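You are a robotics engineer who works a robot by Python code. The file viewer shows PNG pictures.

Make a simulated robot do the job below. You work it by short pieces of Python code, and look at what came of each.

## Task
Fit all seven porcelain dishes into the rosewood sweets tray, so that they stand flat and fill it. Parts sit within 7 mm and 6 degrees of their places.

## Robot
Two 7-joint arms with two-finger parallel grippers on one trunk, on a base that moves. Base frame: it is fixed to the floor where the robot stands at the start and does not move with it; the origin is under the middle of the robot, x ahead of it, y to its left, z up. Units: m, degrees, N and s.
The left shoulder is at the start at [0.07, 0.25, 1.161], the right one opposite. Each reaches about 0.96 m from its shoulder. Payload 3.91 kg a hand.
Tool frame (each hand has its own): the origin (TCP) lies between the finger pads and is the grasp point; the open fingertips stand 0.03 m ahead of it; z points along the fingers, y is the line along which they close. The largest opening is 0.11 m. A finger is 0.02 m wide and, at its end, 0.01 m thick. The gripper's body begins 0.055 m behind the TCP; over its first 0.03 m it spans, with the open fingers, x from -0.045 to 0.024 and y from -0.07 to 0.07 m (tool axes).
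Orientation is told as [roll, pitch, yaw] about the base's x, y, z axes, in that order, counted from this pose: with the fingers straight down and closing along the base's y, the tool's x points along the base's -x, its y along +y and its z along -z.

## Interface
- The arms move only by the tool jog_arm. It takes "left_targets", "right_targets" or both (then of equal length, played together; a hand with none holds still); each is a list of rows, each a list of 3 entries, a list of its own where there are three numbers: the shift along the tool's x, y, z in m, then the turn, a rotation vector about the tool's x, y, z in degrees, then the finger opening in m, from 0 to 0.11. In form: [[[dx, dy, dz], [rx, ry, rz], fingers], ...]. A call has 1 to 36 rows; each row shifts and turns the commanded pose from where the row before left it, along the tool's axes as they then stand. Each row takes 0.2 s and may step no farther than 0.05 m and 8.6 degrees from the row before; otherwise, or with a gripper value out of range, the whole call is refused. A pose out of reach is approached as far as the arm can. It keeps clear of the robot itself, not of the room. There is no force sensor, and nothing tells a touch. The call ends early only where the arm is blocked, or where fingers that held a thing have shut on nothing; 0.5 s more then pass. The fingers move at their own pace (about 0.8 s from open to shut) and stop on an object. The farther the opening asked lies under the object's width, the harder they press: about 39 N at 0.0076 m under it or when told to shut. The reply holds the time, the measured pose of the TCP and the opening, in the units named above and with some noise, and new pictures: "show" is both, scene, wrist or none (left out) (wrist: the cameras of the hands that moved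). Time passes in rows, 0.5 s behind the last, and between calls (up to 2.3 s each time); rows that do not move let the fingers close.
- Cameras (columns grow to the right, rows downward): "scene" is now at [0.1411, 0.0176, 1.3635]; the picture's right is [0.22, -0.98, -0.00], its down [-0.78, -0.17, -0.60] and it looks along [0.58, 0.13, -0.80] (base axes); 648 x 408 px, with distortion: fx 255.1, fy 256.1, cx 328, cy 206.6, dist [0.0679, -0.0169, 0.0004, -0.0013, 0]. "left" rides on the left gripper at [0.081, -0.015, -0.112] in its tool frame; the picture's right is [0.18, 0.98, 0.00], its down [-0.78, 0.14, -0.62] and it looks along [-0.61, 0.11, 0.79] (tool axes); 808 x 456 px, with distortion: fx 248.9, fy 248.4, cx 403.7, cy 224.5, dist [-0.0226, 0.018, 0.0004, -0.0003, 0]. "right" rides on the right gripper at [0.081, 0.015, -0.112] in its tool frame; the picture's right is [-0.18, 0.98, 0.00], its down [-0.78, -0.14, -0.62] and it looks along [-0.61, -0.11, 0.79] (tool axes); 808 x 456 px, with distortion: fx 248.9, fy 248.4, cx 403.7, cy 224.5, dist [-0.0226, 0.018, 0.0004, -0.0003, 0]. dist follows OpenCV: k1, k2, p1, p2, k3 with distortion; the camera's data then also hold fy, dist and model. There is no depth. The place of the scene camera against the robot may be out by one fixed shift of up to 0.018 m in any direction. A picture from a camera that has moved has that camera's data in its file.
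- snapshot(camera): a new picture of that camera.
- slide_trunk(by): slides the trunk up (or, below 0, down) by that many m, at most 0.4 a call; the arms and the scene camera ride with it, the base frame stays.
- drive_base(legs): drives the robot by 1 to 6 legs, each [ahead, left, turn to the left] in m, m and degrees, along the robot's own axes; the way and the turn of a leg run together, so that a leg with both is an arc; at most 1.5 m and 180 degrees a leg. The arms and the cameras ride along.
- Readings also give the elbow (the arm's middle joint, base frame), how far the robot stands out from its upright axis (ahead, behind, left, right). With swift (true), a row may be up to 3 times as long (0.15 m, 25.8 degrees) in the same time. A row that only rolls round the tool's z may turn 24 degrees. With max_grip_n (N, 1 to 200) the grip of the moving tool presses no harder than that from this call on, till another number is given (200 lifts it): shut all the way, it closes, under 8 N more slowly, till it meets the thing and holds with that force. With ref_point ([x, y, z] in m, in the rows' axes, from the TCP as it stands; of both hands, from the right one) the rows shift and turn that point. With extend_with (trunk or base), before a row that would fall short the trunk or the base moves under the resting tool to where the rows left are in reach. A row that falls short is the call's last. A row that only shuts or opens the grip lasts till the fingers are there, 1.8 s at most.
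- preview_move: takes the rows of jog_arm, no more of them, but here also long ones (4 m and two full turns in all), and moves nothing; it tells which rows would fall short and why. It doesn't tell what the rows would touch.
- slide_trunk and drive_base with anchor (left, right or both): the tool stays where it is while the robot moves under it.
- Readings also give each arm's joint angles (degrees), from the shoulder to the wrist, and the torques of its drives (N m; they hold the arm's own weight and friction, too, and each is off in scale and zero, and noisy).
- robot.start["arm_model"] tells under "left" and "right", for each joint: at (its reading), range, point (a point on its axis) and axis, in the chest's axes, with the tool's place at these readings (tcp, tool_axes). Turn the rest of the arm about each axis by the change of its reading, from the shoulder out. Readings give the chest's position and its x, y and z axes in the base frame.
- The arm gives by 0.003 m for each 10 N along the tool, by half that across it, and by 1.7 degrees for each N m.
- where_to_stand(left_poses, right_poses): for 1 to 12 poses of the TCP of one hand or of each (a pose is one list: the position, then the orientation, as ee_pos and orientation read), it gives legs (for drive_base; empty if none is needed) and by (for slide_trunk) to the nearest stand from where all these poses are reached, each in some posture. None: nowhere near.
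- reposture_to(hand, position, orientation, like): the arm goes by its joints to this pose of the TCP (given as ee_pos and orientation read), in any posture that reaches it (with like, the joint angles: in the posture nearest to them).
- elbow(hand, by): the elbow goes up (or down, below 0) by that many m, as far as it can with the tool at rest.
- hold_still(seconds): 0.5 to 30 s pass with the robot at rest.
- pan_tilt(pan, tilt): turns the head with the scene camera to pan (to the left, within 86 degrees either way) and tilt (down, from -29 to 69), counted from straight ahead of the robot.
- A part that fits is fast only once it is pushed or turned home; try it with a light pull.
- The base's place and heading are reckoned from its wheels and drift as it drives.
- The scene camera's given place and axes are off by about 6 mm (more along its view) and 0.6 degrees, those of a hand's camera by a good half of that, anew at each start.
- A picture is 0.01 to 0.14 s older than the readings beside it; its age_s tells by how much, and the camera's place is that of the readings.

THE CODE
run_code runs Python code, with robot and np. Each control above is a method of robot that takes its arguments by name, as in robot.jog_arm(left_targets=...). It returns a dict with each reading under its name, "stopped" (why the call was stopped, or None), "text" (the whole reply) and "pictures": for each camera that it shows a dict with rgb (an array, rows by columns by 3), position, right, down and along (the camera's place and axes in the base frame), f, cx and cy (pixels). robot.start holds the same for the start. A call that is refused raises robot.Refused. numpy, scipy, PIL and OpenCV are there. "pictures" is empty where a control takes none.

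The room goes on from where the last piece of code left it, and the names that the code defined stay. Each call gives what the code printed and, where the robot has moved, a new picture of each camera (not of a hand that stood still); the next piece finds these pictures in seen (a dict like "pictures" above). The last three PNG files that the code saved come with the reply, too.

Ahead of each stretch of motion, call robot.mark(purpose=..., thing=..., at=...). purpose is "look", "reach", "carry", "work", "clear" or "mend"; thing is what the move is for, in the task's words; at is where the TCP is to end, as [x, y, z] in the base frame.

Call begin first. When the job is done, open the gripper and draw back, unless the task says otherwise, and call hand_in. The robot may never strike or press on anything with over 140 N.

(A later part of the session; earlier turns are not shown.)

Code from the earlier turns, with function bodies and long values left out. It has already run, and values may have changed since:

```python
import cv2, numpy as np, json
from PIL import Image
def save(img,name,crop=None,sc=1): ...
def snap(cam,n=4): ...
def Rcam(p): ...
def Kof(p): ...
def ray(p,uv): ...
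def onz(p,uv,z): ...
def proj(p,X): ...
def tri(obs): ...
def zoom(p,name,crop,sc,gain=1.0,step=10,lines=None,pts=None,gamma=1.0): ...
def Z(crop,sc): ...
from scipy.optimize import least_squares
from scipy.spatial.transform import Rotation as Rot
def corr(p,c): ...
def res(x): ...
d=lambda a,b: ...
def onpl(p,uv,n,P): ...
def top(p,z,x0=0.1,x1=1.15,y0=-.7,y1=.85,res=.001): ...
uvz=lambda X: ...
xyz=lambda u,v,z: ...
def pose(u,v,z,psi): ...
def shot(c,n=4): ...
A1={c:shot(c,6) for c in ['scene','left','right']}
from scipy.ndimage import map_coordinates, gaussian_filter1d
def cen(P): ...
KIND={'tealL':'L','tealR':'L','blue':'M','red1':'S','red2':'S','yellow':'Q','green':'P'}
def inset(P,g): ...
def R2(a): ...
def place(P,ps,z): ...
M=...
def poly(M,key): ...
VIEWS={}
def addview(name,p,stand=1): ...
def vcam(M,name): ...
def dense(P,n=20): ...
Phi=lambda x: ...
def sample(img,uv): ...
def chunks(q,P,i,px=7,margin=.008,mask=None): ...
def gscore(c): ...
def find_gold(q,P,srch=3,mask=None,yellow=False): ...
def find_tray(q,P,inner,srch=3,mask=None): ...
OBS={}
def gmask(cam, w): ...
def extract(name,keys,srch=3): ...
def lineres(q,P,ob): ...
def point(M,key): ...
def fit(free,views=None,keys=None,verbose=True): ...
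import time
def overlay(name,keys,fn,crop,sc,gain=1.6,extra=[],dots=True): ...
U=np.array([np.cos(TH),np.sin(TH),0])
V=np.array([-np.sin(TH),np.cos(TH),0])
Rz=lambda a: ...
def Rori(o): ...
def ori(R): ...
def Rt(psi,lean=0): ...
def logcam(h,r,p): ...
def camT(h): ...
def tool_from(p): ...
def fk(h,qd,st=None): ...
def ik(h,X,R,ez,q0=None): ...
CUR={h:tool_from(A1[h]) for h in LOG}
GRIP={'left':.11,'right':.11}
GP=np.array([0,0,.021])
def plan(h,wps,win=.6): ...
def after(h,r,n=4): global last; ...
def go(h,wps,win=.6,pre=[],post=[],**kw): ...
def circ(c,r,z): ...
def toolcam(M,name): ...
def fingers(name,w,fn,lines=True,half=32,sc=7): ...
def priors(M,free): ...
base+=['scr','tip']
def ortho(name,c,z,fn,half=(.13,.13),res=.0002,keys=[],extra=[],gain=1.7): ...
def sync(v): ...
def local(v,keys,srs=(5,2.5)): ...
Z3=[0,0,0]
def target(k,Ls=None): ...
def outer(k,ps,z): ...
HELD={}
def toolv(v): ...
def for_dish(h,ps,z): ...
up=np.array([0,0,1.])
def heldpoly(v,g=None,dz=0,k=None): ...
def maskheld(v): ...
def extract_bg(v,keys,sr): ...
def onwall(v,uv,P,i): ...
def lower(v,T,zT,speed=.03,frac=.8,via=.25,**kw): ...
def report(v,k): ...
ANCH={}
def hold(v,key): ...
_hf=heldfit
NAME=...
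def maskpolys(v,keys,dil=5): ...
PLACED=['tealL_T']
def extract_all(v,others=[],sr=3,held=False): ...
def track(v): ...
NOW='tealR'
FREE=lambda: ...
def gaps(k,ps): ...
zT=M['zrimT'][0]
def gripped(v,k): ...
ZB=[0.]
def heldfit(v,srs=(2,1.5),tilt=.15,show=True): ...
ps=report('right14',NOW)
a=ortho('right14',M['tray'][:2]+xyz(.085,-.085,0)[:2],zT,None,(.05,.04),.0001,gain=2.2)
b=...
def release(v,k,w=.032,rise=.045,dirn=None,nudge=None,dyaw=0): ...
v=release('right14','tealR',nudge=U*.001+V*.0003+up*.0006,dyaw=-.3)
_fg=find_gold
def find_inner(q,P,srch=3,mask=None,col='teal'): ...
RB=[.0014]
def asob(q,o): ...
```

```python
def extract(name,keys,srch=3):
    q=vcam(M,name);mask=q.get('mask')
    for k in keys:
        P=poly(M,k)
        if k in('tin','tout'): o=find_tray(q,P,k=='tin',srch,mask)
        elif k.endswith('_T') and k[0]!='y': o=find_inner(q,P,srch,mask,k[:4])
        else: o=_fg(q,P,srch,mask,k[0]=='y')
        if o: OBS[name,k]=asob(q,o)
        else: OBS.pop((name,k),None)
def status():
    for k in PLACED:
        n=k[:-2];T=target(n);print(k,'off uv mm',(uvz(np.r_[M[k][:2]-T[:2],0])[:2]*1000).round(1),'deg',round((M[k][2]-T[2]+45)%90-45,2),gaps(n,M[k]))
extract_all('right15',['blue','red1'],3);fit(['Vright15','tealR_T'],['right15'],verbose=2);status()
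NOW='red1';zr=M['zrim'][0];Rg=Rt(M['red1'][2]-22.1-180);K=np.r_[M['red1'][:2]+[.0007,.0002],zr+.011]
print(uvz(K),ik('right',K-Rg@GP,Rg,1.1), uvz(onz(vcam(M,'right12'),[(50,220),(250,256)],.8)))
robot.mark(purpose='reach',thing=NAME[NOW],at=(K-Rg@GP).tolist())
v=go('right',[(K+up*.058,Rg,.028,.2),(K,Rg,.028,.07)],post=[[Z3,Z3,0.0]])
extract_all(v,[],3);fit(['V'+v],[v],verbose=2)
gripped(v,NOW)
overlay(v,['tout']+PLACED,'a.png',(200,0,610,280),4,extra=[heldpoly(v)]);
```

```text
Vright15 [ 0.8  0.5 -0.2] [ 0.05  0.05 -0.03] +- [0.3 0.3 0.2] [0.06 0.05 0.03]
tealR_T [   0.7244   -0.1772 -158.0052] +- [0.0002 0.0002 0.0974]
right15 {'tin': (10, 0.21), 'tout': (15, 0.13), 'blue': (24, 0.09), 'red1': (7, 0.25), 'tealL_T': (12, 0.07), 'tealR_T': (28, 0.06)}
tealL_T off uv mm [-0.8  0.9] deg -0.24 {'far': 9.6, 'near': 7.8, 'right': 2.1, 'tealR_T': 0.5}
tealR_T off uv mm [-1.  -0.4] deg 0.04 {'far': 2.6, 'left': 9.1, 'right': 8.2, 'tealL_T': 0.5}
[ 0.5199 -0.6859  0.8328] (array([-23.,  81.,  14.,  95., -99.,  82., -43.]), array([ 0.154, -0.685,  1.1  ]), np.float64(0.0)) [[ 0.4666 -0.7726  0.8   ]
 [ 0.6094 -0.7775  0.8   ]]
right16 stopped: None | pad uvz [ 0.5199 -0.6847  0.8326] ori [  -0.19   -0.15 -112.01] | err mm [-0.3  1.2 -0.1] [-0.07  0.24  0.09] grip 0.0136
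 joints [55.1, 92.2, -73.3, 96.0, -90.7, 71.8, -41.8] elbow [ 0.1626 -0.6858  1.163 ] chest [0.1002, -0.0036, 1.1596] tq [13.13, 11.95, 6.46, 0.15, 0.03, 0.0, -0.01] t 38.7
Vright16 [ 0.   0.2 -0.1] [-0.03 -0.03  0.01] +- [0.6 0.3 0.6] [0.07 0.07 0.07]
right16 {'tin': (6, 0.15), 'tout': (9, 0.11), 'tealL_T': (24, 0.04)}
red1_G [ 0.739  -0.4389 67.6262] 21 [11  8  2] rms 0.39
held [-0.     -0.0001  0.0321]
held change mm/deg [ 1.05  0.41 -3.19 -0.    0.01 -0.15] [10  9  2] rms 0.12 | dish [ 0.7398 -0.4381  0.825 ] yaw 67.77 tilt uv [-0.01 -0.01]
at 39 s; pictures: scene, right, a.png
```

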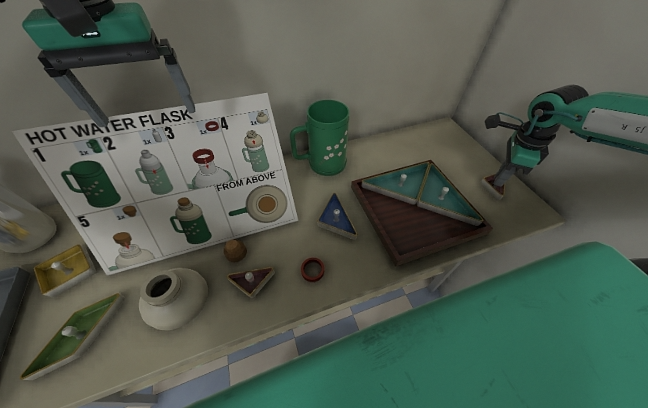

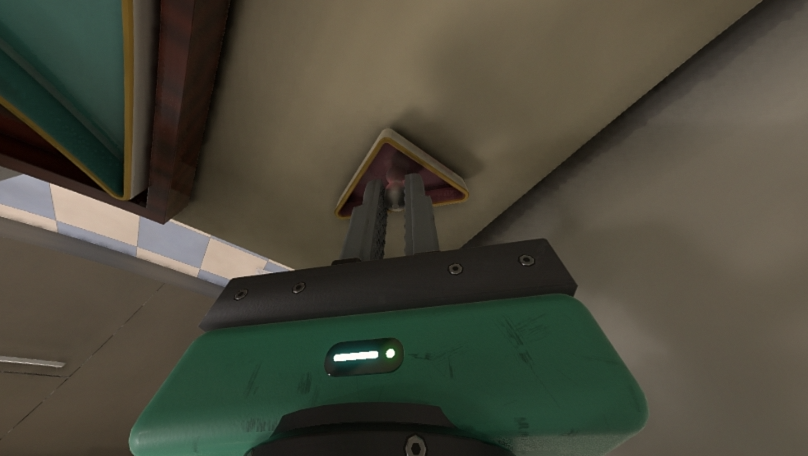

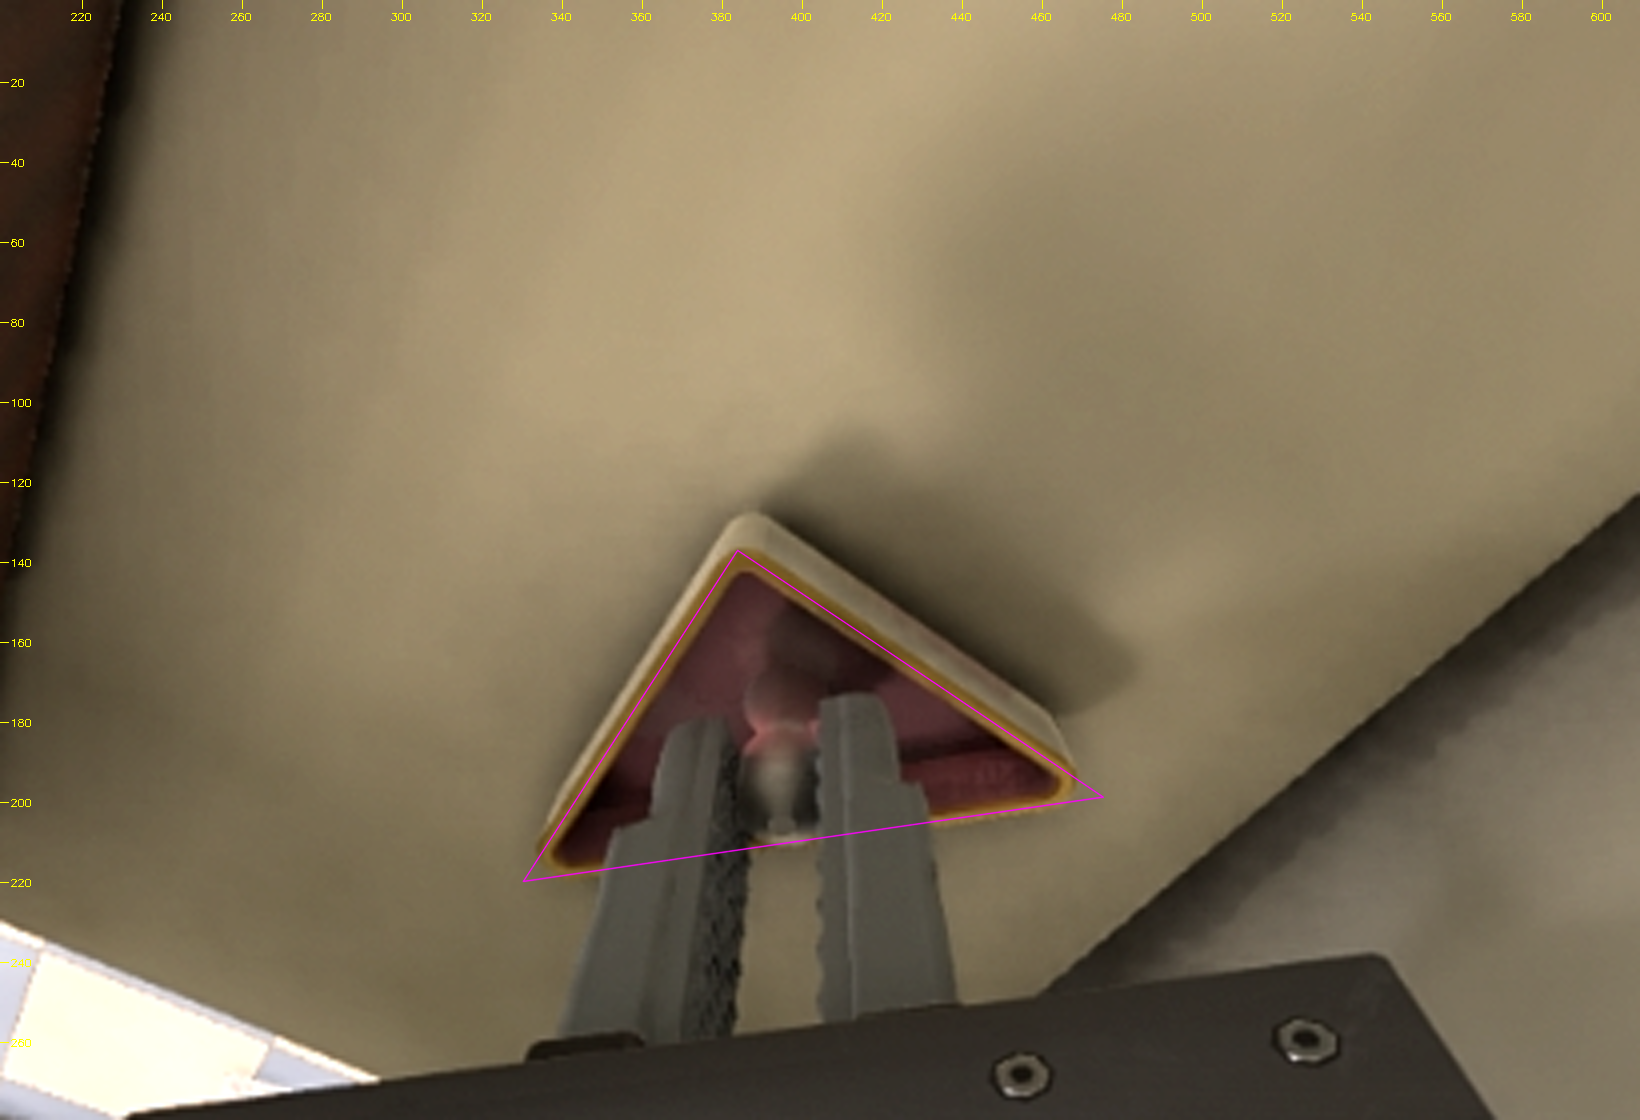

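```python
extract('right5',['tealL_G'],2.5);extract('right12',['tealR_G'],2.5);extract('right16',['red1_G'],2.5)
GK=['tealL_G','tealR_G','red1_G']
for k in list(OBS):
    if k[0].startswith('scene') and k[1] in('red1',): OBS.pop(k)
for vv in['right9','right10']: VIEWS.pop(vv,None)
FREE=lambda:base+['L','g','zrim','zrimT','tealL_B']+GK+list(KIND)+PLACED+['V'+v for v in VIEWS]
t0=time.time();fit(FREE(),verbose=1);print(time.time()-t0);status()
def heldfit(v,srs=(2.5,2),tilt=.15,sz=.3,show=True):
    h=VIEWS[v]['cam'];q=vcam(M,v);t0,R0_=HELD[h]=ANCH[h];x=np.zeros(6)
    for sr in srs:
        o=_fg(q,heldpoly(v),sr,q['mask'],True) if NOW=='yellow' else find_inner(q,heldpoly(v),sr,q['mask'],NOW[:4]);ob=asob(q,o)
        def f(x):
            HELD[h]=(t0+x[:3]*1e-3,Rot.from_rotvec(x[3:],degrees=True).as_matrix()@R0_)
            return np.r_[lineres(q,heldpoly(v),ob)/.5,x[:3]/[2,1,sz],x[3:]/[tilt,tilt*2,5]]
        x=least_squares(f,x,loss='soft_l1').x;e=f(x)
    xw,Rw=toolv(v);t,Rd=HELD[h];c=xw+Rw@t;Rn=Rw@Rd
    if show: print('held change mm/deg',x.round(2),np.bincount(ob[0]),'rms',(e[:-6].std()*.5).round(2),'| dish',c,'yaw',np.degrees(np.arctan2(Rn[1,0],Rn[0,0])).round(2),'tilt uv',np.degrees(uvz(Rn[:,2])[:2]).round(2))
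    return np.r_[c[:2],np.degrees(np.arctan2(Rn[1,0],Rn[0,0]))],c[2]
def gripped(v,k):
    M[k+'_G']=M.get(k+'_G',M[k]).copy();local(v,[k+'_G']);hold(v,k+'_G');heldfit(v)
    if k+'_G' not in GK: GK.append(k+'_G')
gripped('right16','red1')
def optimise(rest,show=True):
    """spread the remaining slack evenly over the dishes still to come"""
    sv=list(PLACED);T0={k:target(k) for k in rest}
    def f(x):
        for k,d_ in zip(rest,x.reshape(-1,2)): M[k+'_T']=T0[k]+np.r_[d_*1e-3,0]
        return sum(np.exp(-g*1.5)*(1 if n[:-2] not in rest else .5) for k in rest for n,g in gapsr(k,M[k+'_T']).items())+1e-4*(x**2).sum()
    PLACED.extend(k+'_T' for k in rest)
    from scipy.optimize import minimize
    x=minimize(lambda x:np.log(f(x)),np.zeros(2*len(rest))).x;f(x);out={k:M[k+'_T'].copy() for k in rest}
    if show:
        for k in rest: print('plan',k,(uvz(np.r_[out[k][:2]-T0[k][:2],0])[:2]*1000).round(1),gaps(k,out[k]))
    PLACED[:]=sv;return out
def gapsr(k,ps):
    out={};rounded=lambda kk,p_:inset(outer(kk,p_,0)[:,:2],.004)
    Pi=rounded(k,ps);loc=(Pi-M['tray'][:2])@R2(M['tray'][2]);hh=M['tin'][0]/2-.004
    for n,g in zip(['far','near','left','right'],[hh-loc[:,0].max(),hh+loc[:,0].min(),hh-loc[:,1].max(),hh+loc[:,1].min()]):
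        if g<.012: out[n]=g*1000
    def sep(P,Q):
        D=np.roll(P,-1,0)-P;N=np.c_[D[:,1],-D[:,0]];N/=np.linalg.norm(N,axis=1)[:,None];return max(((Q-p_)@n).min() for p_,n in zip(P,N))
    for kk in PLACED:
        if kk[:-2]==k: continue
        Q=rounded(kk[:-2],M[kk]);g=max(sep(Pi,Q),sep(Q,Pi))-.008
        if g<.012: out[kk]=g*1000
    return out
gaps=lambda k,ps:{n:round(float(g),1) for n,g in gapsr(k,ps).items() if g<6.5}
PL=optimise(['red1','green','yellow','red2','blue'])
```

```text
drift [-0.0019 -0.001   0.4917] +- [0.0009 0.0012 0.0875]
Cleft [-1.4  0.9  5.8] [ 0.03 -0.12  0.05] +- [0.2 0.4 0.6] [0.1  0.07 0.07]
Cright [ 5.1  0.1 -3.2] [-0.1  -0.07  0.04] +- [0.2 0.4 0.6] [0.05 0.06 0.05]
tray [ 0.653  -0.2053 21.9562] +- [0.0003 0.0003 0.0815]
ztray [0.8275] +- [0.0008]
tin [0.2343] +- [0.0003]
tout [0.2555] +- [0.0004]
zknob [0.8373] +- [0.0009]
scr [ 0.0229  0.0253  0.046  -0.0633] +- [0.0004 0.0002 0.0003 0.0007]
tip [0.0098 0.0007 0.0299] +- [0.0001 0.0002 0.0006]
L [0.2358] +- [0.0009]
g [0.003] +- [0.0001]
zrim [0.822] +- [0.0007]
zrimT [0.8371] +- [0.0008]
tealL_B [   0.9045   -0.1667 -152.526 ] +- [0.0005 0.0004 0.1769]
tealL_G [   0.9043   -0.1678 -152.3533] +- [0.0005 0.0004 0.1369]
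tealR_G [  0.9182  -0.3496 -68.1882] +- [0.0005 0.0005 0.1283]
red1_G [ 0.7387 -0.4387 67.664 ] +- [0.0006 0.0006 0.2553]
tealL [   0.9125   -0.1652 -152.6905] +- [0.0004 0.0004 0.1375]
tealR [  0.9177  -0.3503 -68.2221] +- [0.0004 0.0004 0.1027]
blue [  0.6104   0.0009 112.7062] +- [0.0004 0.0004 0.111 ]
red1 [ 0.7391 -0.44   67.979 ] +- [0.0004 0.0005 0.2717]
red2 [   0.4403    0.1815 -167.567 ] +- [0.0007 0.0008 0.3678]
yellow [ 0.4562  0.5749 44.9773] +- [0.0011 0.0014 0.9041]
green [  0.3348   0.4734 -12.862 ] +- [0.001  0.0011 0.4168]
tealL_T [  0.681   -0.277  111.7618] +- [0.0003 0.0004 0.1093]
tealR_T [   0.7243   -0.177  -157.9938] +- [0.0003 0.0003 0.1192]
19.236695528030396
tealL_T off uv mm [-0.9  0.8] deg -0.19 {'far': 9.6, 'near': 7.6, 'right': 2.1, 'tealR_T': 0.6}
tealR_T off uv mm [-1.1 -0.5] deg 0.05 {'far': 2.6, 'left': 9.0, 'right': 8.1, 'tealL_T': 0.6}
red1_G [ 0.7387 -0.4387 67.6578] 21 [10  9  2] rms 0.26
held [0.     0.     0.0315]
held change mm/deg [ 0.12  0.26 -0.06 -0.01 -0.08  0.02] [10  7  2] rms 0.18 | dish [ 0.739  -0.4387  0.8221] yaw 67.64 tilt uv [0.04 0.06]
plan red1 [-0.5  1.5] {'tealL_T': 2.3, 'tealR_T': 3.2, 'green_T': 1.9, 'yellow_T': 2.1}
plan green [0.2 1.6] {'near': 1.9, 'tealL_T': 1.5, 'red1_T': 1.9, 'blue_T': 1.5}
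plan yellow [0.1 0.7] {'left': 3.0, 'tealL_T': 2.4, 'tealR_T': 2.0, 'red1_T': 2.1, 'red2_T': 1.8, 'blue_T': 2.1}
plan red2 [-0.1  0.2] {'left': 1.6, 'tealR_T': 1.8, 'yellow_T': 1.8}
plan blue [-0.1  0.1] {'near': 1.5, 'left': 1.5, 'green_T': 1.5, 'yellow_T': 2.1}
at 39 s; pictures: none, as the robot has not moved
```

```python
zT=M['zrimT'][0];off=lambda a,b:np.r_[(U*a+V*b)[:2]*1e-3,0]
T=target(NOW)+off(.2,.4);x,R=CUR['right'];c0=x+R@GP
Xh,Rh=for_dish('right',T,zT+.027);Xh=Xh-U*.002+V*.002
Xf,Rf=for_dish('right',T,zT)
robot.mark(purpose='carry',thing=NAME[NOW],at=(Xf-Rf@GP).tolist())
v=go('right',[(c0+up*.012,R,0,.035),(c0+up*.05,R,0,.08),(c0+up*.072+V*.06-U*.012,Rz(-12)@R,0,.14),(Xh+up*.028,Rh,0,.16),(Xh,Rh,0,.06)])
heldfit(v,show=False);extract_all(v,['blue'],3,held=True);fit(['V'+v],[v],verbose=2)
ps=report(v,NOW);print(gaps(NOW,ps),track(v))
overlay(v,['tin','tout']+PLACED,'a.png',(0,0,808,330),2,extra=[heldpoly(v)]);
```

```text
right17 stopped: None | pad uvz [ 0.4865 -0.4328  0.8759] ori [  -0.38   -0.26 -157.46] | err mm [-0.5  0.1  1.4] [0.04 0.21 0.23] grip 0.0136
 joints [58.6, 83.9, -69.9, 130.2, -99.4, 83.4, 45.8] elbow [ 0.2161 -0.6838  1.135 ] chest [0.1004, -0.0019, 1.1591] tq [14.15, 8.56, 5.27, 1.56, 0.01, -0.01, 0.07] t 42.4
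Vright17 [-0.3  0.3  0.4] [-0.02  0.    0.03] +- [0.1 0.2 0.1] [0.06 0.03 0.03]
right17 {'tin': (16, 0.07), 'tout': (14, 0.02), 'blue': (25, 0.4), 'tealL_T': (36, 0.28), 'tealR_T': (24, 0.22)}
held change mm/deg [ 0.18  0.31 -0.08 -0.02 -0.08 -0.02] [10  7  2] rms 0.2 | dish [ 0.6132 -0.218   0.8653] yaw 22.21 tilt uv [ 0.2 -0.1]
off target uv mm [-2.8  3.1  0. ] deg 0.25 z-zrimT 0.0283
{'tealL_T': 4.8, 'tealR_T': 6.1} [-1.1  0.3  1.3]
at 42 s; pictures: scene, right, a.png
```

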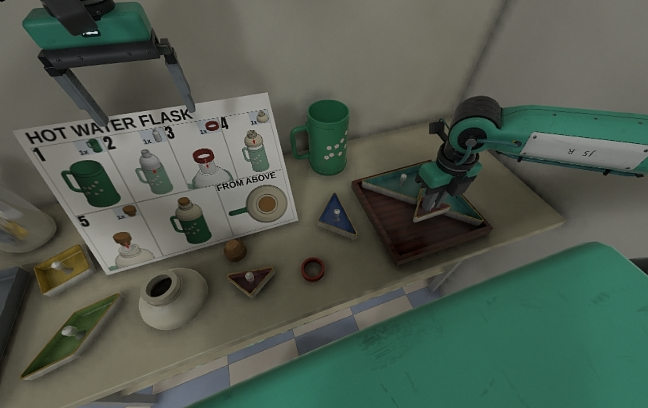

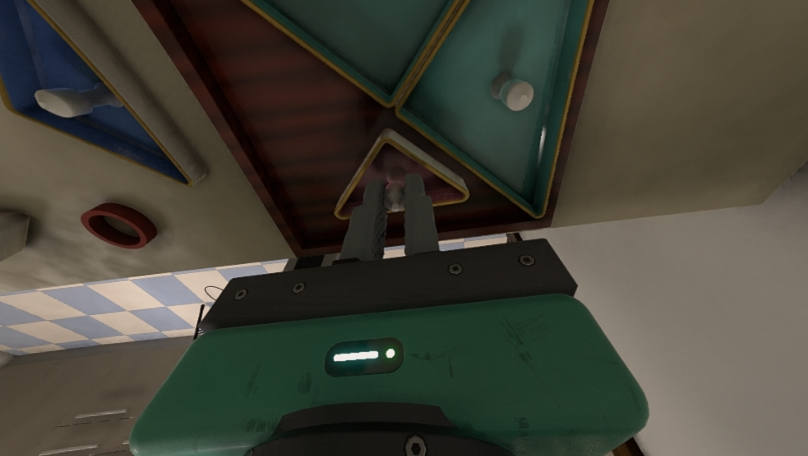

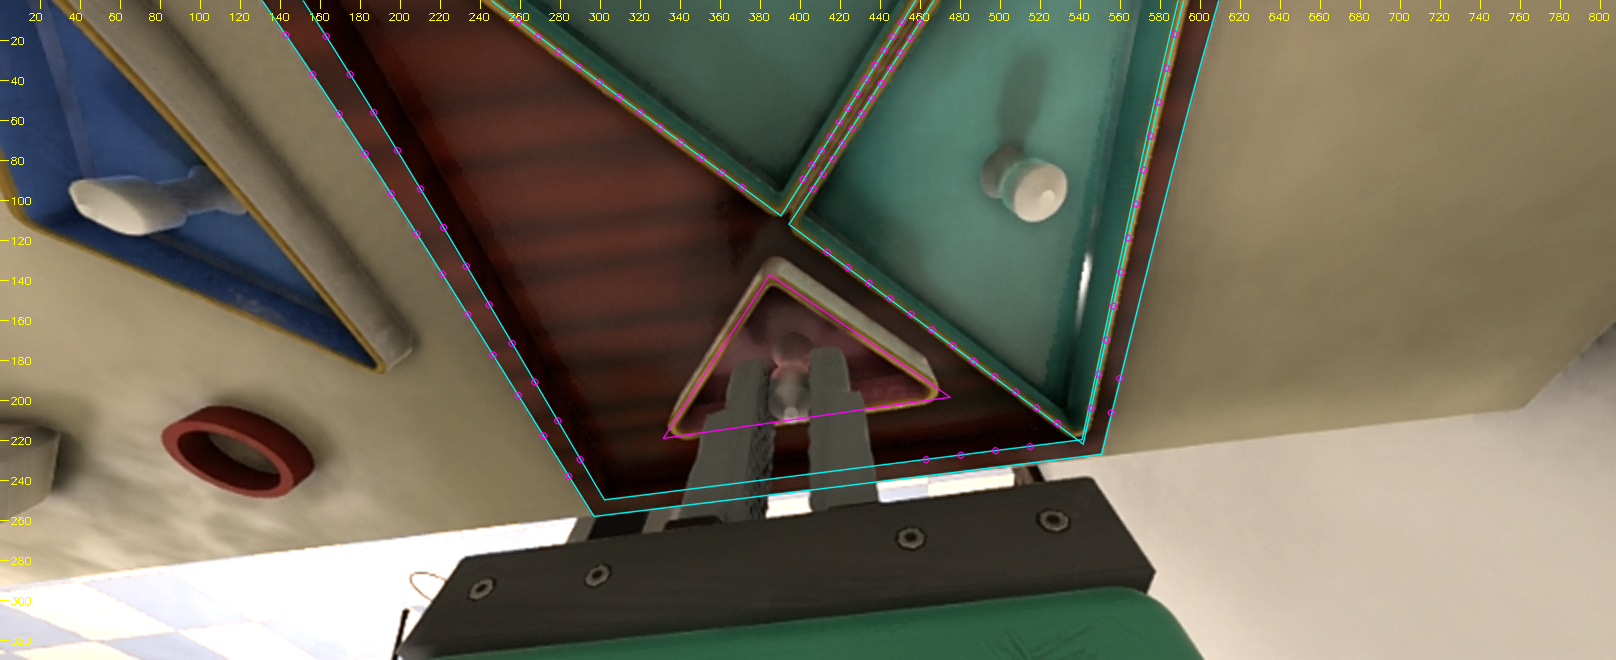

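```python
def lower(v,T,zT,speed=.035,prof=((.35,.3),(.85,1.)),**kw):
    h=VIEWS[v]['cam'];ps,z=heldfit(v,show=False);x,R=CUR[h];c0=x+R@GP
    dl=np.r_[T[:2]-ps[:2],0];da=(T[2]-ps[2]+180)%360-180;Rn=Rz(da)@R;print('correct uv mm',(uvz(dl)*1000).round(1),'deg',round(da,2),'dz',round(zT-z,4))
    return go(h,[(c0+dl*f+up*(zT-z)*a,Rn,0,speed if a>.2 else speed*.4) for a,f in prof]+[(c0+dl+up*(zT-z),Rn,0,speed*.6)],win=.4,**kw)
def check(v,others=[],fn='a.png',crop=(0,0,808,330),sc=2):
    heldfit(v,show=False);extract_all(v,others,3,held=True);fit(['V'+v],[v],verbose=2)
    ps=report(v,NOW);print(gaps(NOW,ps),track(v))
    overlay(v,['tin','tout']+PLACED,fn,crop,sc,extra=[heldpoly(v)],dots=False);return ps
v=lower('right17',T+off(.7,0),zT-.0003)
ps=check(v,['blue'],crop=(200,20,620,290),sc=4)
```

```text
correct uv mm [ 3.7 -2.7  0. ] deg -0.25 dz -0.0286
right18 stopped: None | pad uvz [ 0.4913 -0.4359  0.8485] ori [  -0.16    0.01 -158.01] | err mm [0.5 0.2 2.6] [-0.07 -0.12 -0.06] grip 0.0136
 joints [55.9, 83.1, -71.6, 128.4, -102.9, 80.2, 45.8] elbow [ 0.2193 -0.6833  1.126 ] chest [0.1, -0.0018, 1.1592] tq [10.32, 7.86, 4.49, 2.07, 0.47, -0.16, -0.04] t 44.2
Vright18 [0.9 0.6 1. ] [-0.08 -0.   -0.06] +- [0.1 0.2 0.1] [0.06 0.04 0.04]
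right18 {'tin': (11, 0.12), 'tout': (12, 0.06), 'blue': (24, 0.32), 'tealL_T': (21, 0.11), 'tealR_T': (12, 0.11)}
held change mm/deg [ 0.2   0.3  -0.06 -0.01 -0.06  0.02] [10  7  2] rms 0.17 | dish [ 0.6184 -0.2203  0.8378] yaw 21.69 tilt uv [-0.03  0.06]
off target uv mm [ 1.1 -1.   0. ] deg -0.26 z-zrimT 0.0007
{'tealL_T': -0.5, 'tealR_T': 1.1} [-0.5 -0.9  2.3]
at 44 s; pictures: scene, right, a.png
```

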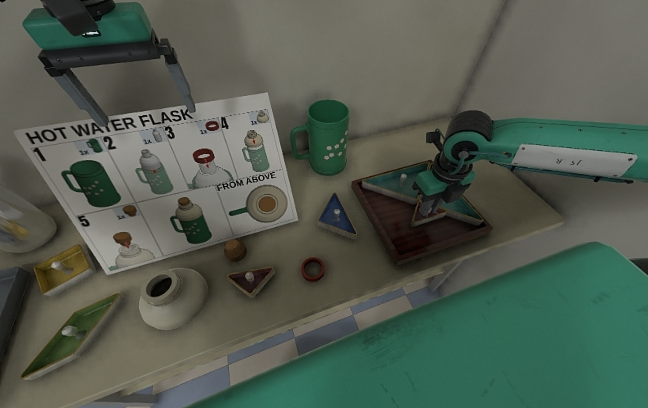

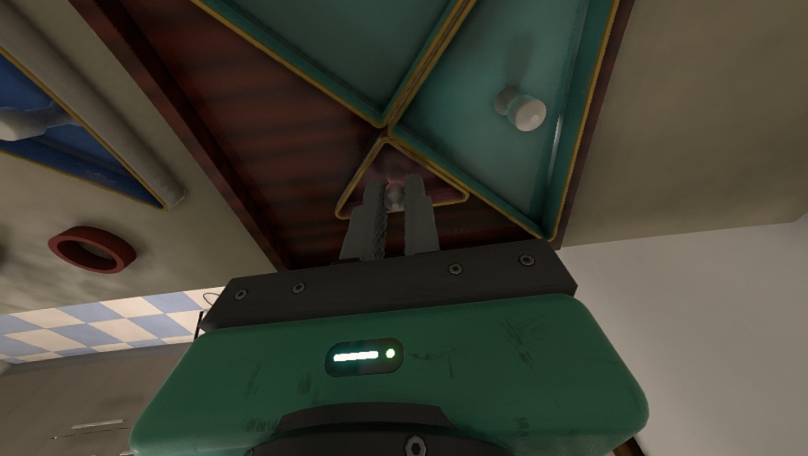

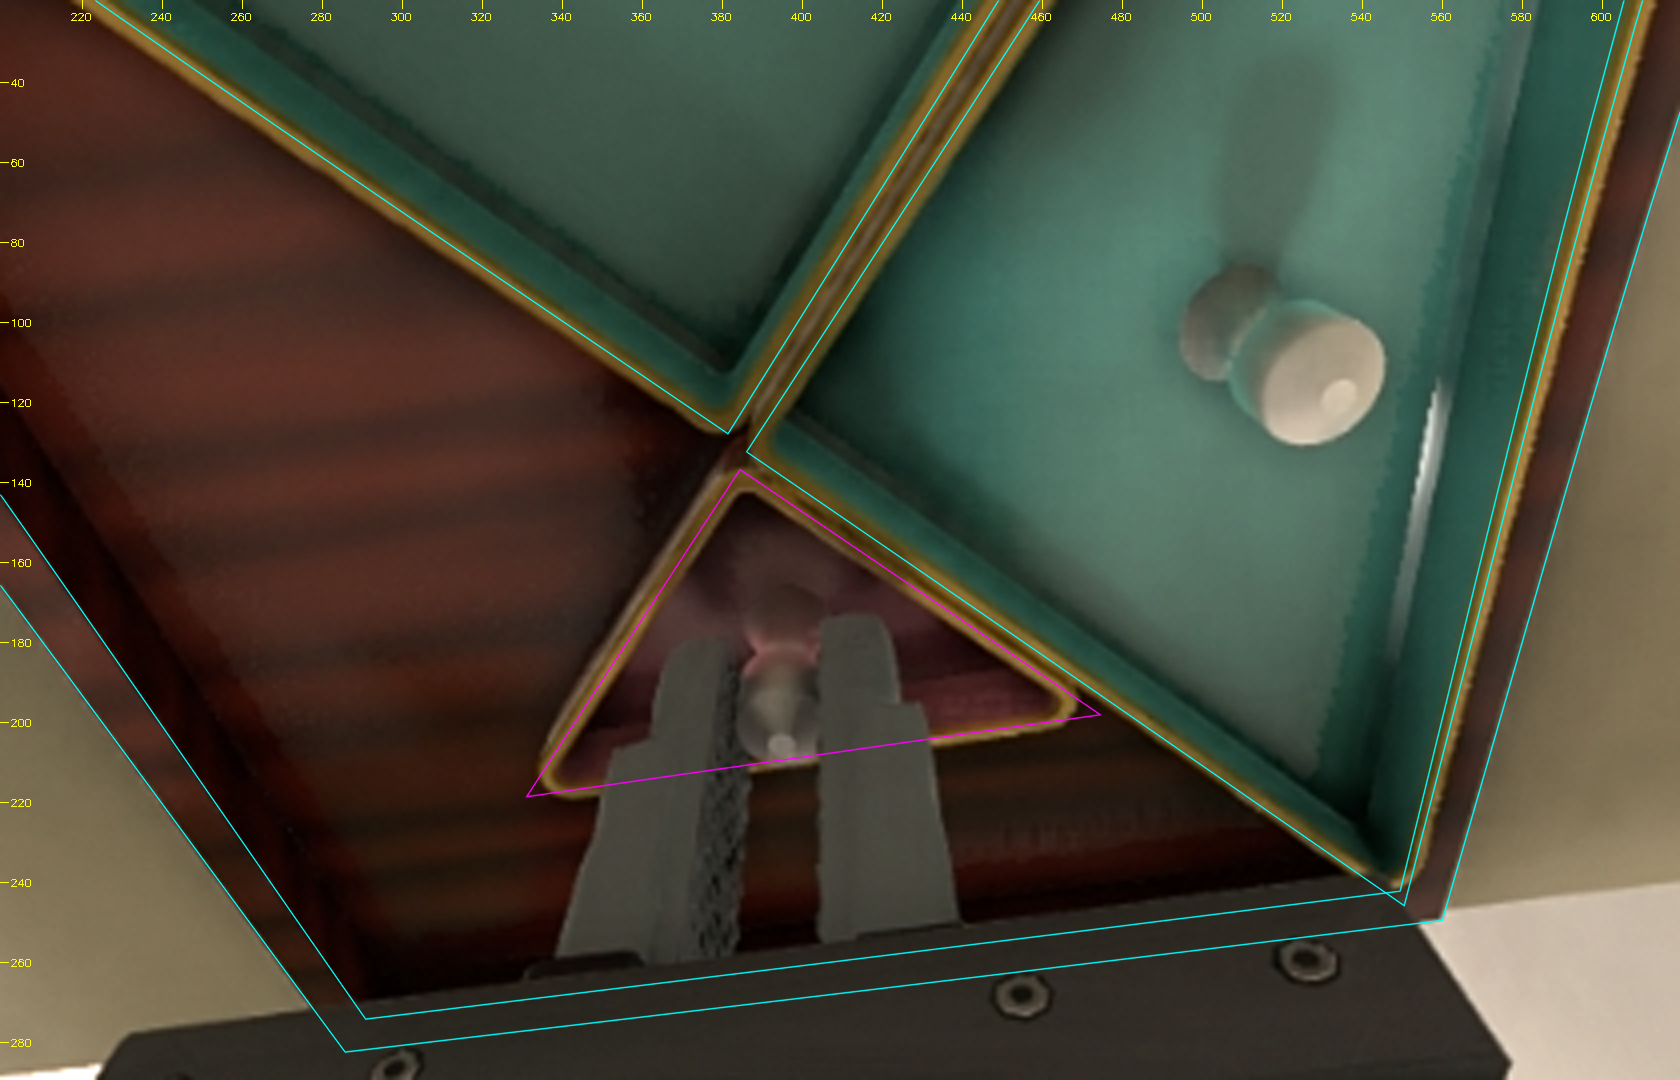

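```python
OLD=[]
def version(k,keep=[]):
    n=k[:-2]+'_%d_T'%len(OLD);M[n]=M[k].copy();c=0
    for key in list(OBS):
        if key[1]==k and key[0] not in keep: OBS[key[0],n]=OBS.pop(key);c+=1
    if c: OLD.append(n)
version('tealL_T',['right18']);fit(['Vright18','tealL_T'],['right18'],verbose=2)
def release(v,k,w=.022,w2=.03,rise=.045,then=[],nudge=None):
    h=VIEWS[v]['cam'];ps,z=heldfit(v,show=False);M[k+'_T']=ps.copy()
    x,R=CUR[h];pre=[]
    if nudge is not None: pre=[[(R.T@nudge).tolist(),Z3,0.0]];x=x+nudge;CUR[h]=(x,R)
    pre.append([Z3,Z3,w]);GRIP[h]=w
    wps=[(x+R@GP+up*rise,R,w2,.08)]+then
    robot.mark(purpose='clear',thing=NAME[k],at=(wps[-1][0]-wps[-1][1]@GP).tolist())
    PLACED.append(k+'_T')
    return go(h,wps,win=.5,pre=pre)
v=release('right18','red1',nudge=up*.0015,rise=.055,then=[(xyz(.54,-.665,.95),Rt(-160),.03,.2)])
status()
extract_all(v,[],3);fit(['V'+v],[v],verbose=2)
overlay(v,['tin','tout']+PLACED,'a.png',(0,0,450,330),3,dots=False);
```

```text
Vright18 [1.1 1.  0.7] [-0.05  0.04 -0.04] +- [0.2 0.3 0.2] [0.06 0.05 0.05]
tealL_T [  0.6814  -0.2775 111.8835] +- [0.0002 0.0003 0.1574]
right18 {'tin': (11, 0.09), 'tout': (12, 0.03), 'blue': (24, 0.32), 'tealL_T': (21, 0.06), 'tealR_T': (12, 0.1)}
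right19 stopped: None | pad uvz [ 0.5405 -0.6672  0.9512] ori [  -0.21   -0.3  -137.51] | err mm [ 1.4 -1.9  1.2] [-0.05  0.36  0.39] grip 0.0294
 joints [60.4, 91.8, -60.4, 98.2, -89.2, 90.0, -13.7] elbow [ 0.1668 -0.6873  1.1658] chest [0.1006, -0.0023, 1.1591] tq [13.53, 10.32, 6.85, 0.05, -0.01, 0.03, 0.01] t 47.3
tealL_T off uv mm [-0.6  0.2] deg -0.07 {'right': 1.6, 'tealR_T': 1.0, 'red1_T': -0.1}
tealR_T off uv mm [-1.1 -0.5] deg 0.05 {'far': 2.6, 'tealL_T': 1.0, 'red1_T': 1.4}
red1_T off uv mm [ 1.  -1.3] deg -0.25 {'tealL_T': -0.1, 'tealR_T': 1.4}
Vright19 [ 1.2 -0.  -0.3] [-0.02 -0.03  0.01] +- [0.2 0.4 0.3] [0.06 0.04 0.05]
right19 {'tin': (20, 0.09), 'tout': (19, 0.27), 'tealL_T': (36, 0.19), 'tealR_T': (24, 0.04), 'red1_T': (24, 0.36)}
at 47 s; pictures: scene, right, a.png
```

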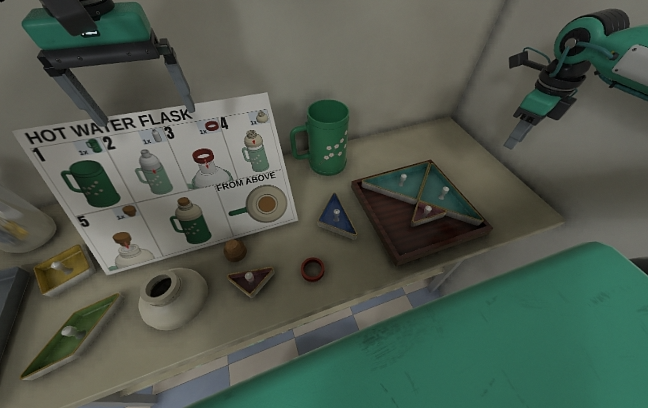

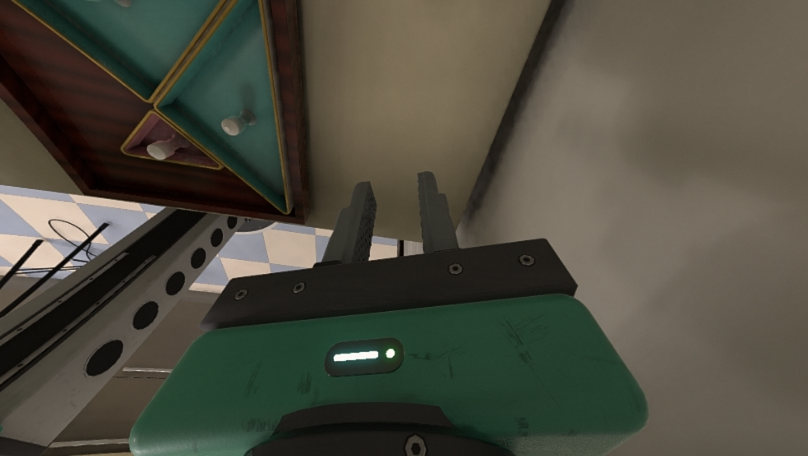

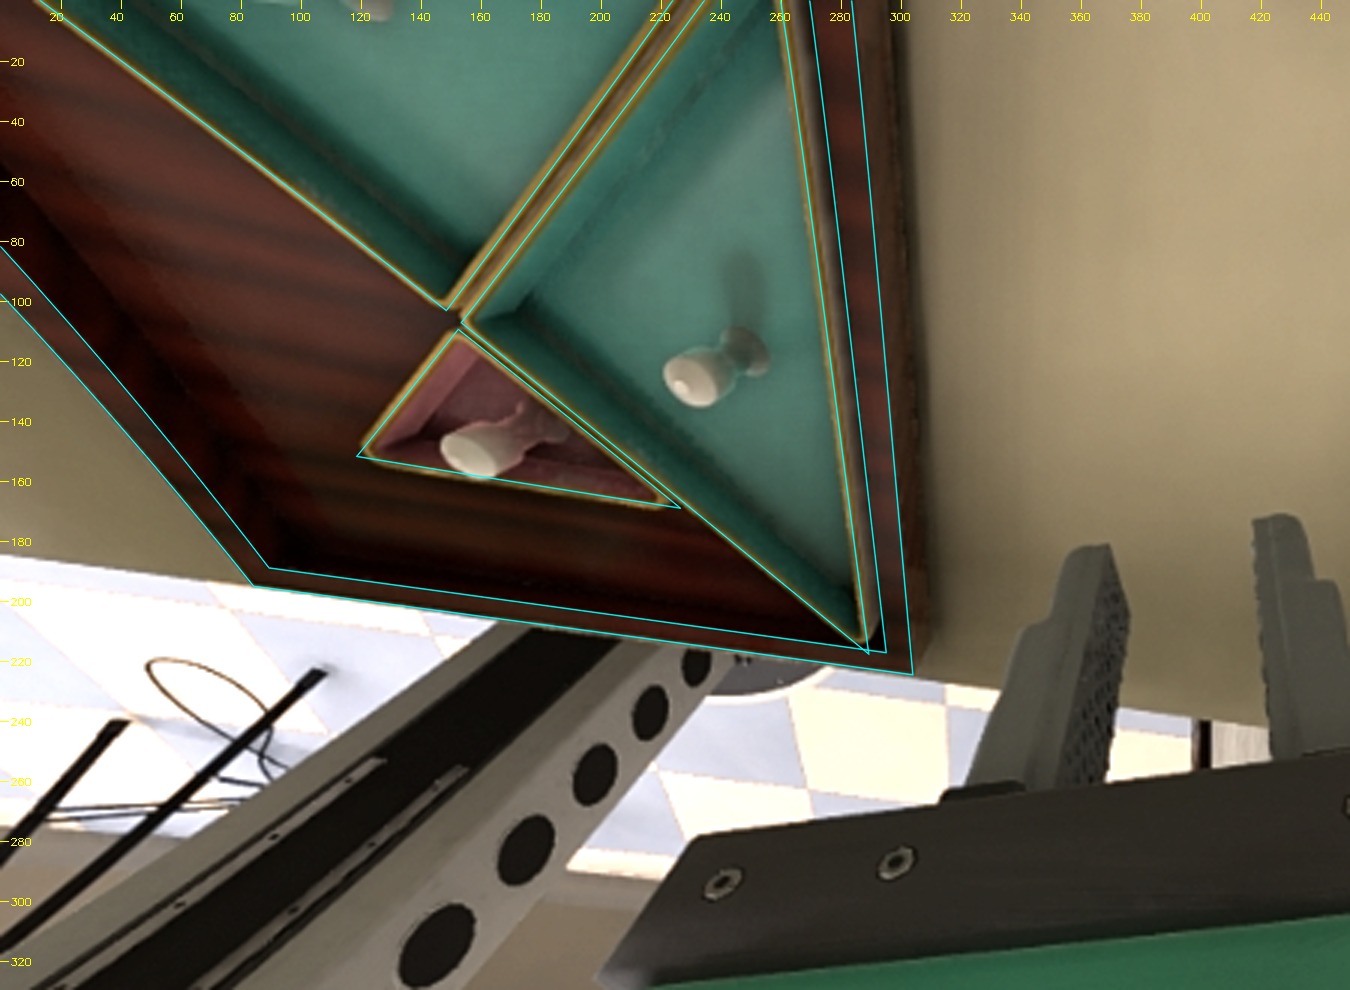

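```python
fit(['Vright19','tealL_T','red1_T'],['right18','right19'],verbose=1);status()
q=vcam(M,'left1');zl=Z((480,0),4)
print('floor/wall foot',uvz(onz(q,[zl(1130,365),zl(1215,378),zl(1300,212)],0)))
print('grey strip on wall',[uvz(onpl(q,zl(*u),U,U*.858)) for u in[(780,665),(1300,900)]])
print('table left edge',uvz(onz(q,[zl(780,640),zl(660,775)],.8)),'bin',uvz(onz(q,[zl(562,585),zl(828,640),zl(1010,0)],.84)))
print('card TL',uvz(tri([(q,zl(449,1100)),(vcam(M,'scene1'),(13.5,130.5))])[0]),'BL',uvz(tri([(q,zl(297,333)),(vcam(M,'scene1'),(108,274.5))])[0]),'TR',uvz(tri([(q,(174,217)),(vcam(M,'scene1'),(268,93))])[0]))
for z in(1.0,1.03,1.06): print('liner top',uvz(onz(q,zl(797,1080),z)))
print('liner base',uvz(onz(vcam(M,'scene1'),[(56,227),(20,252)],.81)),uvz(onz(q,[zl(470,682)],.81)))
for k in['green','yellow','red2','blue']: print(k,uvz(np.r_[M[k][:2],0]),M[k][2]-22.1,uvz(np.r_[target(k)[:2],0]))
for nm,X,psi in [('green',M['green'],35),('greenT',target('green'),-20),('yellow',M['yellow'],20),('yellowT',target('yellow'),-48),('red2',M['red2'],-10),('red2T',target('red2'),90),('blue',M['blue'],0),('blueT',target('blue'),45)]:
    for ez in [1.05,1.15]: print(nm,ez,ik('left',np.r_[X[:2],.86],Rt(psi),ez))
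zoom(VIEWS['right17'],'a.png',(0,150,400,456),4,1.3,20);zoom(A1['left'],'b.png',(500,0,808,456),3,1.3,20);
```

```text
tealL_T [  0.6815  -0.2775 111.8401] +- [0.0001 0.0001 0.079 ]
red1_T [ 0.6177 -0.2202 21.903 ] +- [0.0002 0.0002 0.3471]
tealL_T off uv mm [-0.6  0.1] deg -0.12 {'right': 1.5, 'tealR_T': 0.9, 'red1_T': 0.9}
tealR_T off uv mm [-1.1 -0.5] deg 0.05 {'far': 2.6, 'tealL_T': 0.9, 'red1_T': 1.1}
red1_T off uv mm [ 0.5 -0.6] deg -0.05 {'tealL_T': 0.9, 'tealR_T': 1.1}
floor/wall foot [[0.5274 1.6221 0.    ]
 [0.5288 1.7161 0.    ]
 [0.4044 1.6202 0.    ]]
grey strip on wall [array([0.858 , 1.454 , 0.0973]), array([0.858 , 1.4055, 0.5825])]
table left edge [[0.678  0.5799 0.8   ]
 [0.7517 0.5823 0.8   ]] bin [[0.6635 0.4246 0.84  ]
 [0.6661 0.5511 0.84  ]
 [0.491  0.4216 0.84  ]]
card TL [0.75   0.2828 1.0657] BL [0.6    0.2857 0.8046] TR [ 0.7488 -0.1375  1.0623]
liner top [0.779  0.4848 1.    ]
liner top [0.7549 0.4308 1.03  ]
liner top [0.7307 0.3767 1.06  ]
liner base [[0.7694 0.4065 0.81  ]
 [0.7203 0.4613 0.81  ]] [0.7188 0.443  0.81  ]
green [0.4883 0.3127 0.    ] -34.96198872620305 [ 0.4402 -0.4648  0.    ]
yellow [0.639 0.361 0.   ] 22.87729870567196 [ 0.528  -0.3776  0.    ]
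red2 [0.4763 0.0025 0.    ] -189.66700535554867 [ 0.5864 -0.3388  0.    ]
blue [ 0.5659 -0.2288  0.    ] 90.6061920674309 [ 0.4502 -0.3579  0.    ]
green 1.05 (array([  31.,   72.,  -44.,  130., -109.,   91.,  -94.]), array([0.24 , 0.588, 1.05 ]), np.float64(0.0))
green 1.15 (array([  88.,   76., -108.,  130., -104.,   75.,  -89.]), array([0.271, 0.595, 1.15 ]), np.float64(0.0))
greenT 1.05 (array([  64.,  -48.,  -84.,   38., -121.,   92., -116.]), array([ 0.388, -0.098,  1.05 ]), np.float64(0.0))
greenT 1.15 (array([  90.,  -51., -118.,   38.,  -67.,   73., -114.]), array([ 0.396, -0.111,  1.15 ]), np.float64(0.0))
yellow 1.05 (array([  54.,   62.,  -60.,  102., -106.,   91., -125.]), array([0.325, 0.558, 1.05 ]), np.float64(0.0))
yellow 1.15 (array([  89.,   65., -105.,  102.,  -94.,   75., -122.]), array([0.346, 0.565, 1.15 ]), np.float64(0.0))
yellowT 1.05 (array([  71.,  -31.,  -86.,   54., -112.,   91., -144.]), array([ 0.472, -0.011,  1.05 ]), np.float64(0.0))
yellowT 1.15 (array([  90.,  -33., -110.,   54.,  -78.,   74., -142.]), array([ 0.482, -0.024,  1.15 ]), np.float64(0.0))
red2 1.05 (array([  73.,   26.,  -92.,  124., -108.,   91.,  -92.]), array([0.508, 0.372, 1.05 ]), np.float64(0.0))
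red2 1.15 (array([  89.,   24., -108.,  124., -101.,   75.,  -88.]), array([0.532, 0.355, 1.15 ]), np.float64(0.0))
red2T 1.05 (array([  71.,  -26.,  -84.,   54., -112.,   91.,  -12.]), array([0.492, 0.02 , 1.05 ]), np.float64(0.0))
red2T 1.15 (array([  90.,  -28., -110.,   54.,  -78.,   74.,  -10.]), array([0.503, 0.008, 1.15 ]), np.float64(0.0))
blue 1.05 (array([  74.,   -7.,  -89.,   81., -106.,   91.,  -92.]), array([0.537, 0.141, 1.05 ]), np.float64(0.0))
blue 1.15 (array([  89.,   -9., -106.,   81.,  -88.,   74.,  -89.]), array([0.549, 0.128, 1.15 ]), np.float64(0.0))
blueT 1.05 (array([  72.,  -27.,  -92.,   71., -108.,   91.,  -36.]), array([0.487, 0.011, 1.05 ]), np.float64(0.0))
blueT 1.15 (array([  89.,  -30., -107.,   71.,  -85.,   74.,  -35.]), array([ 0.496, -0.004,  1.15 ]), np.float64(0.0))
at 47 s; pictures: a.png, b.png
```

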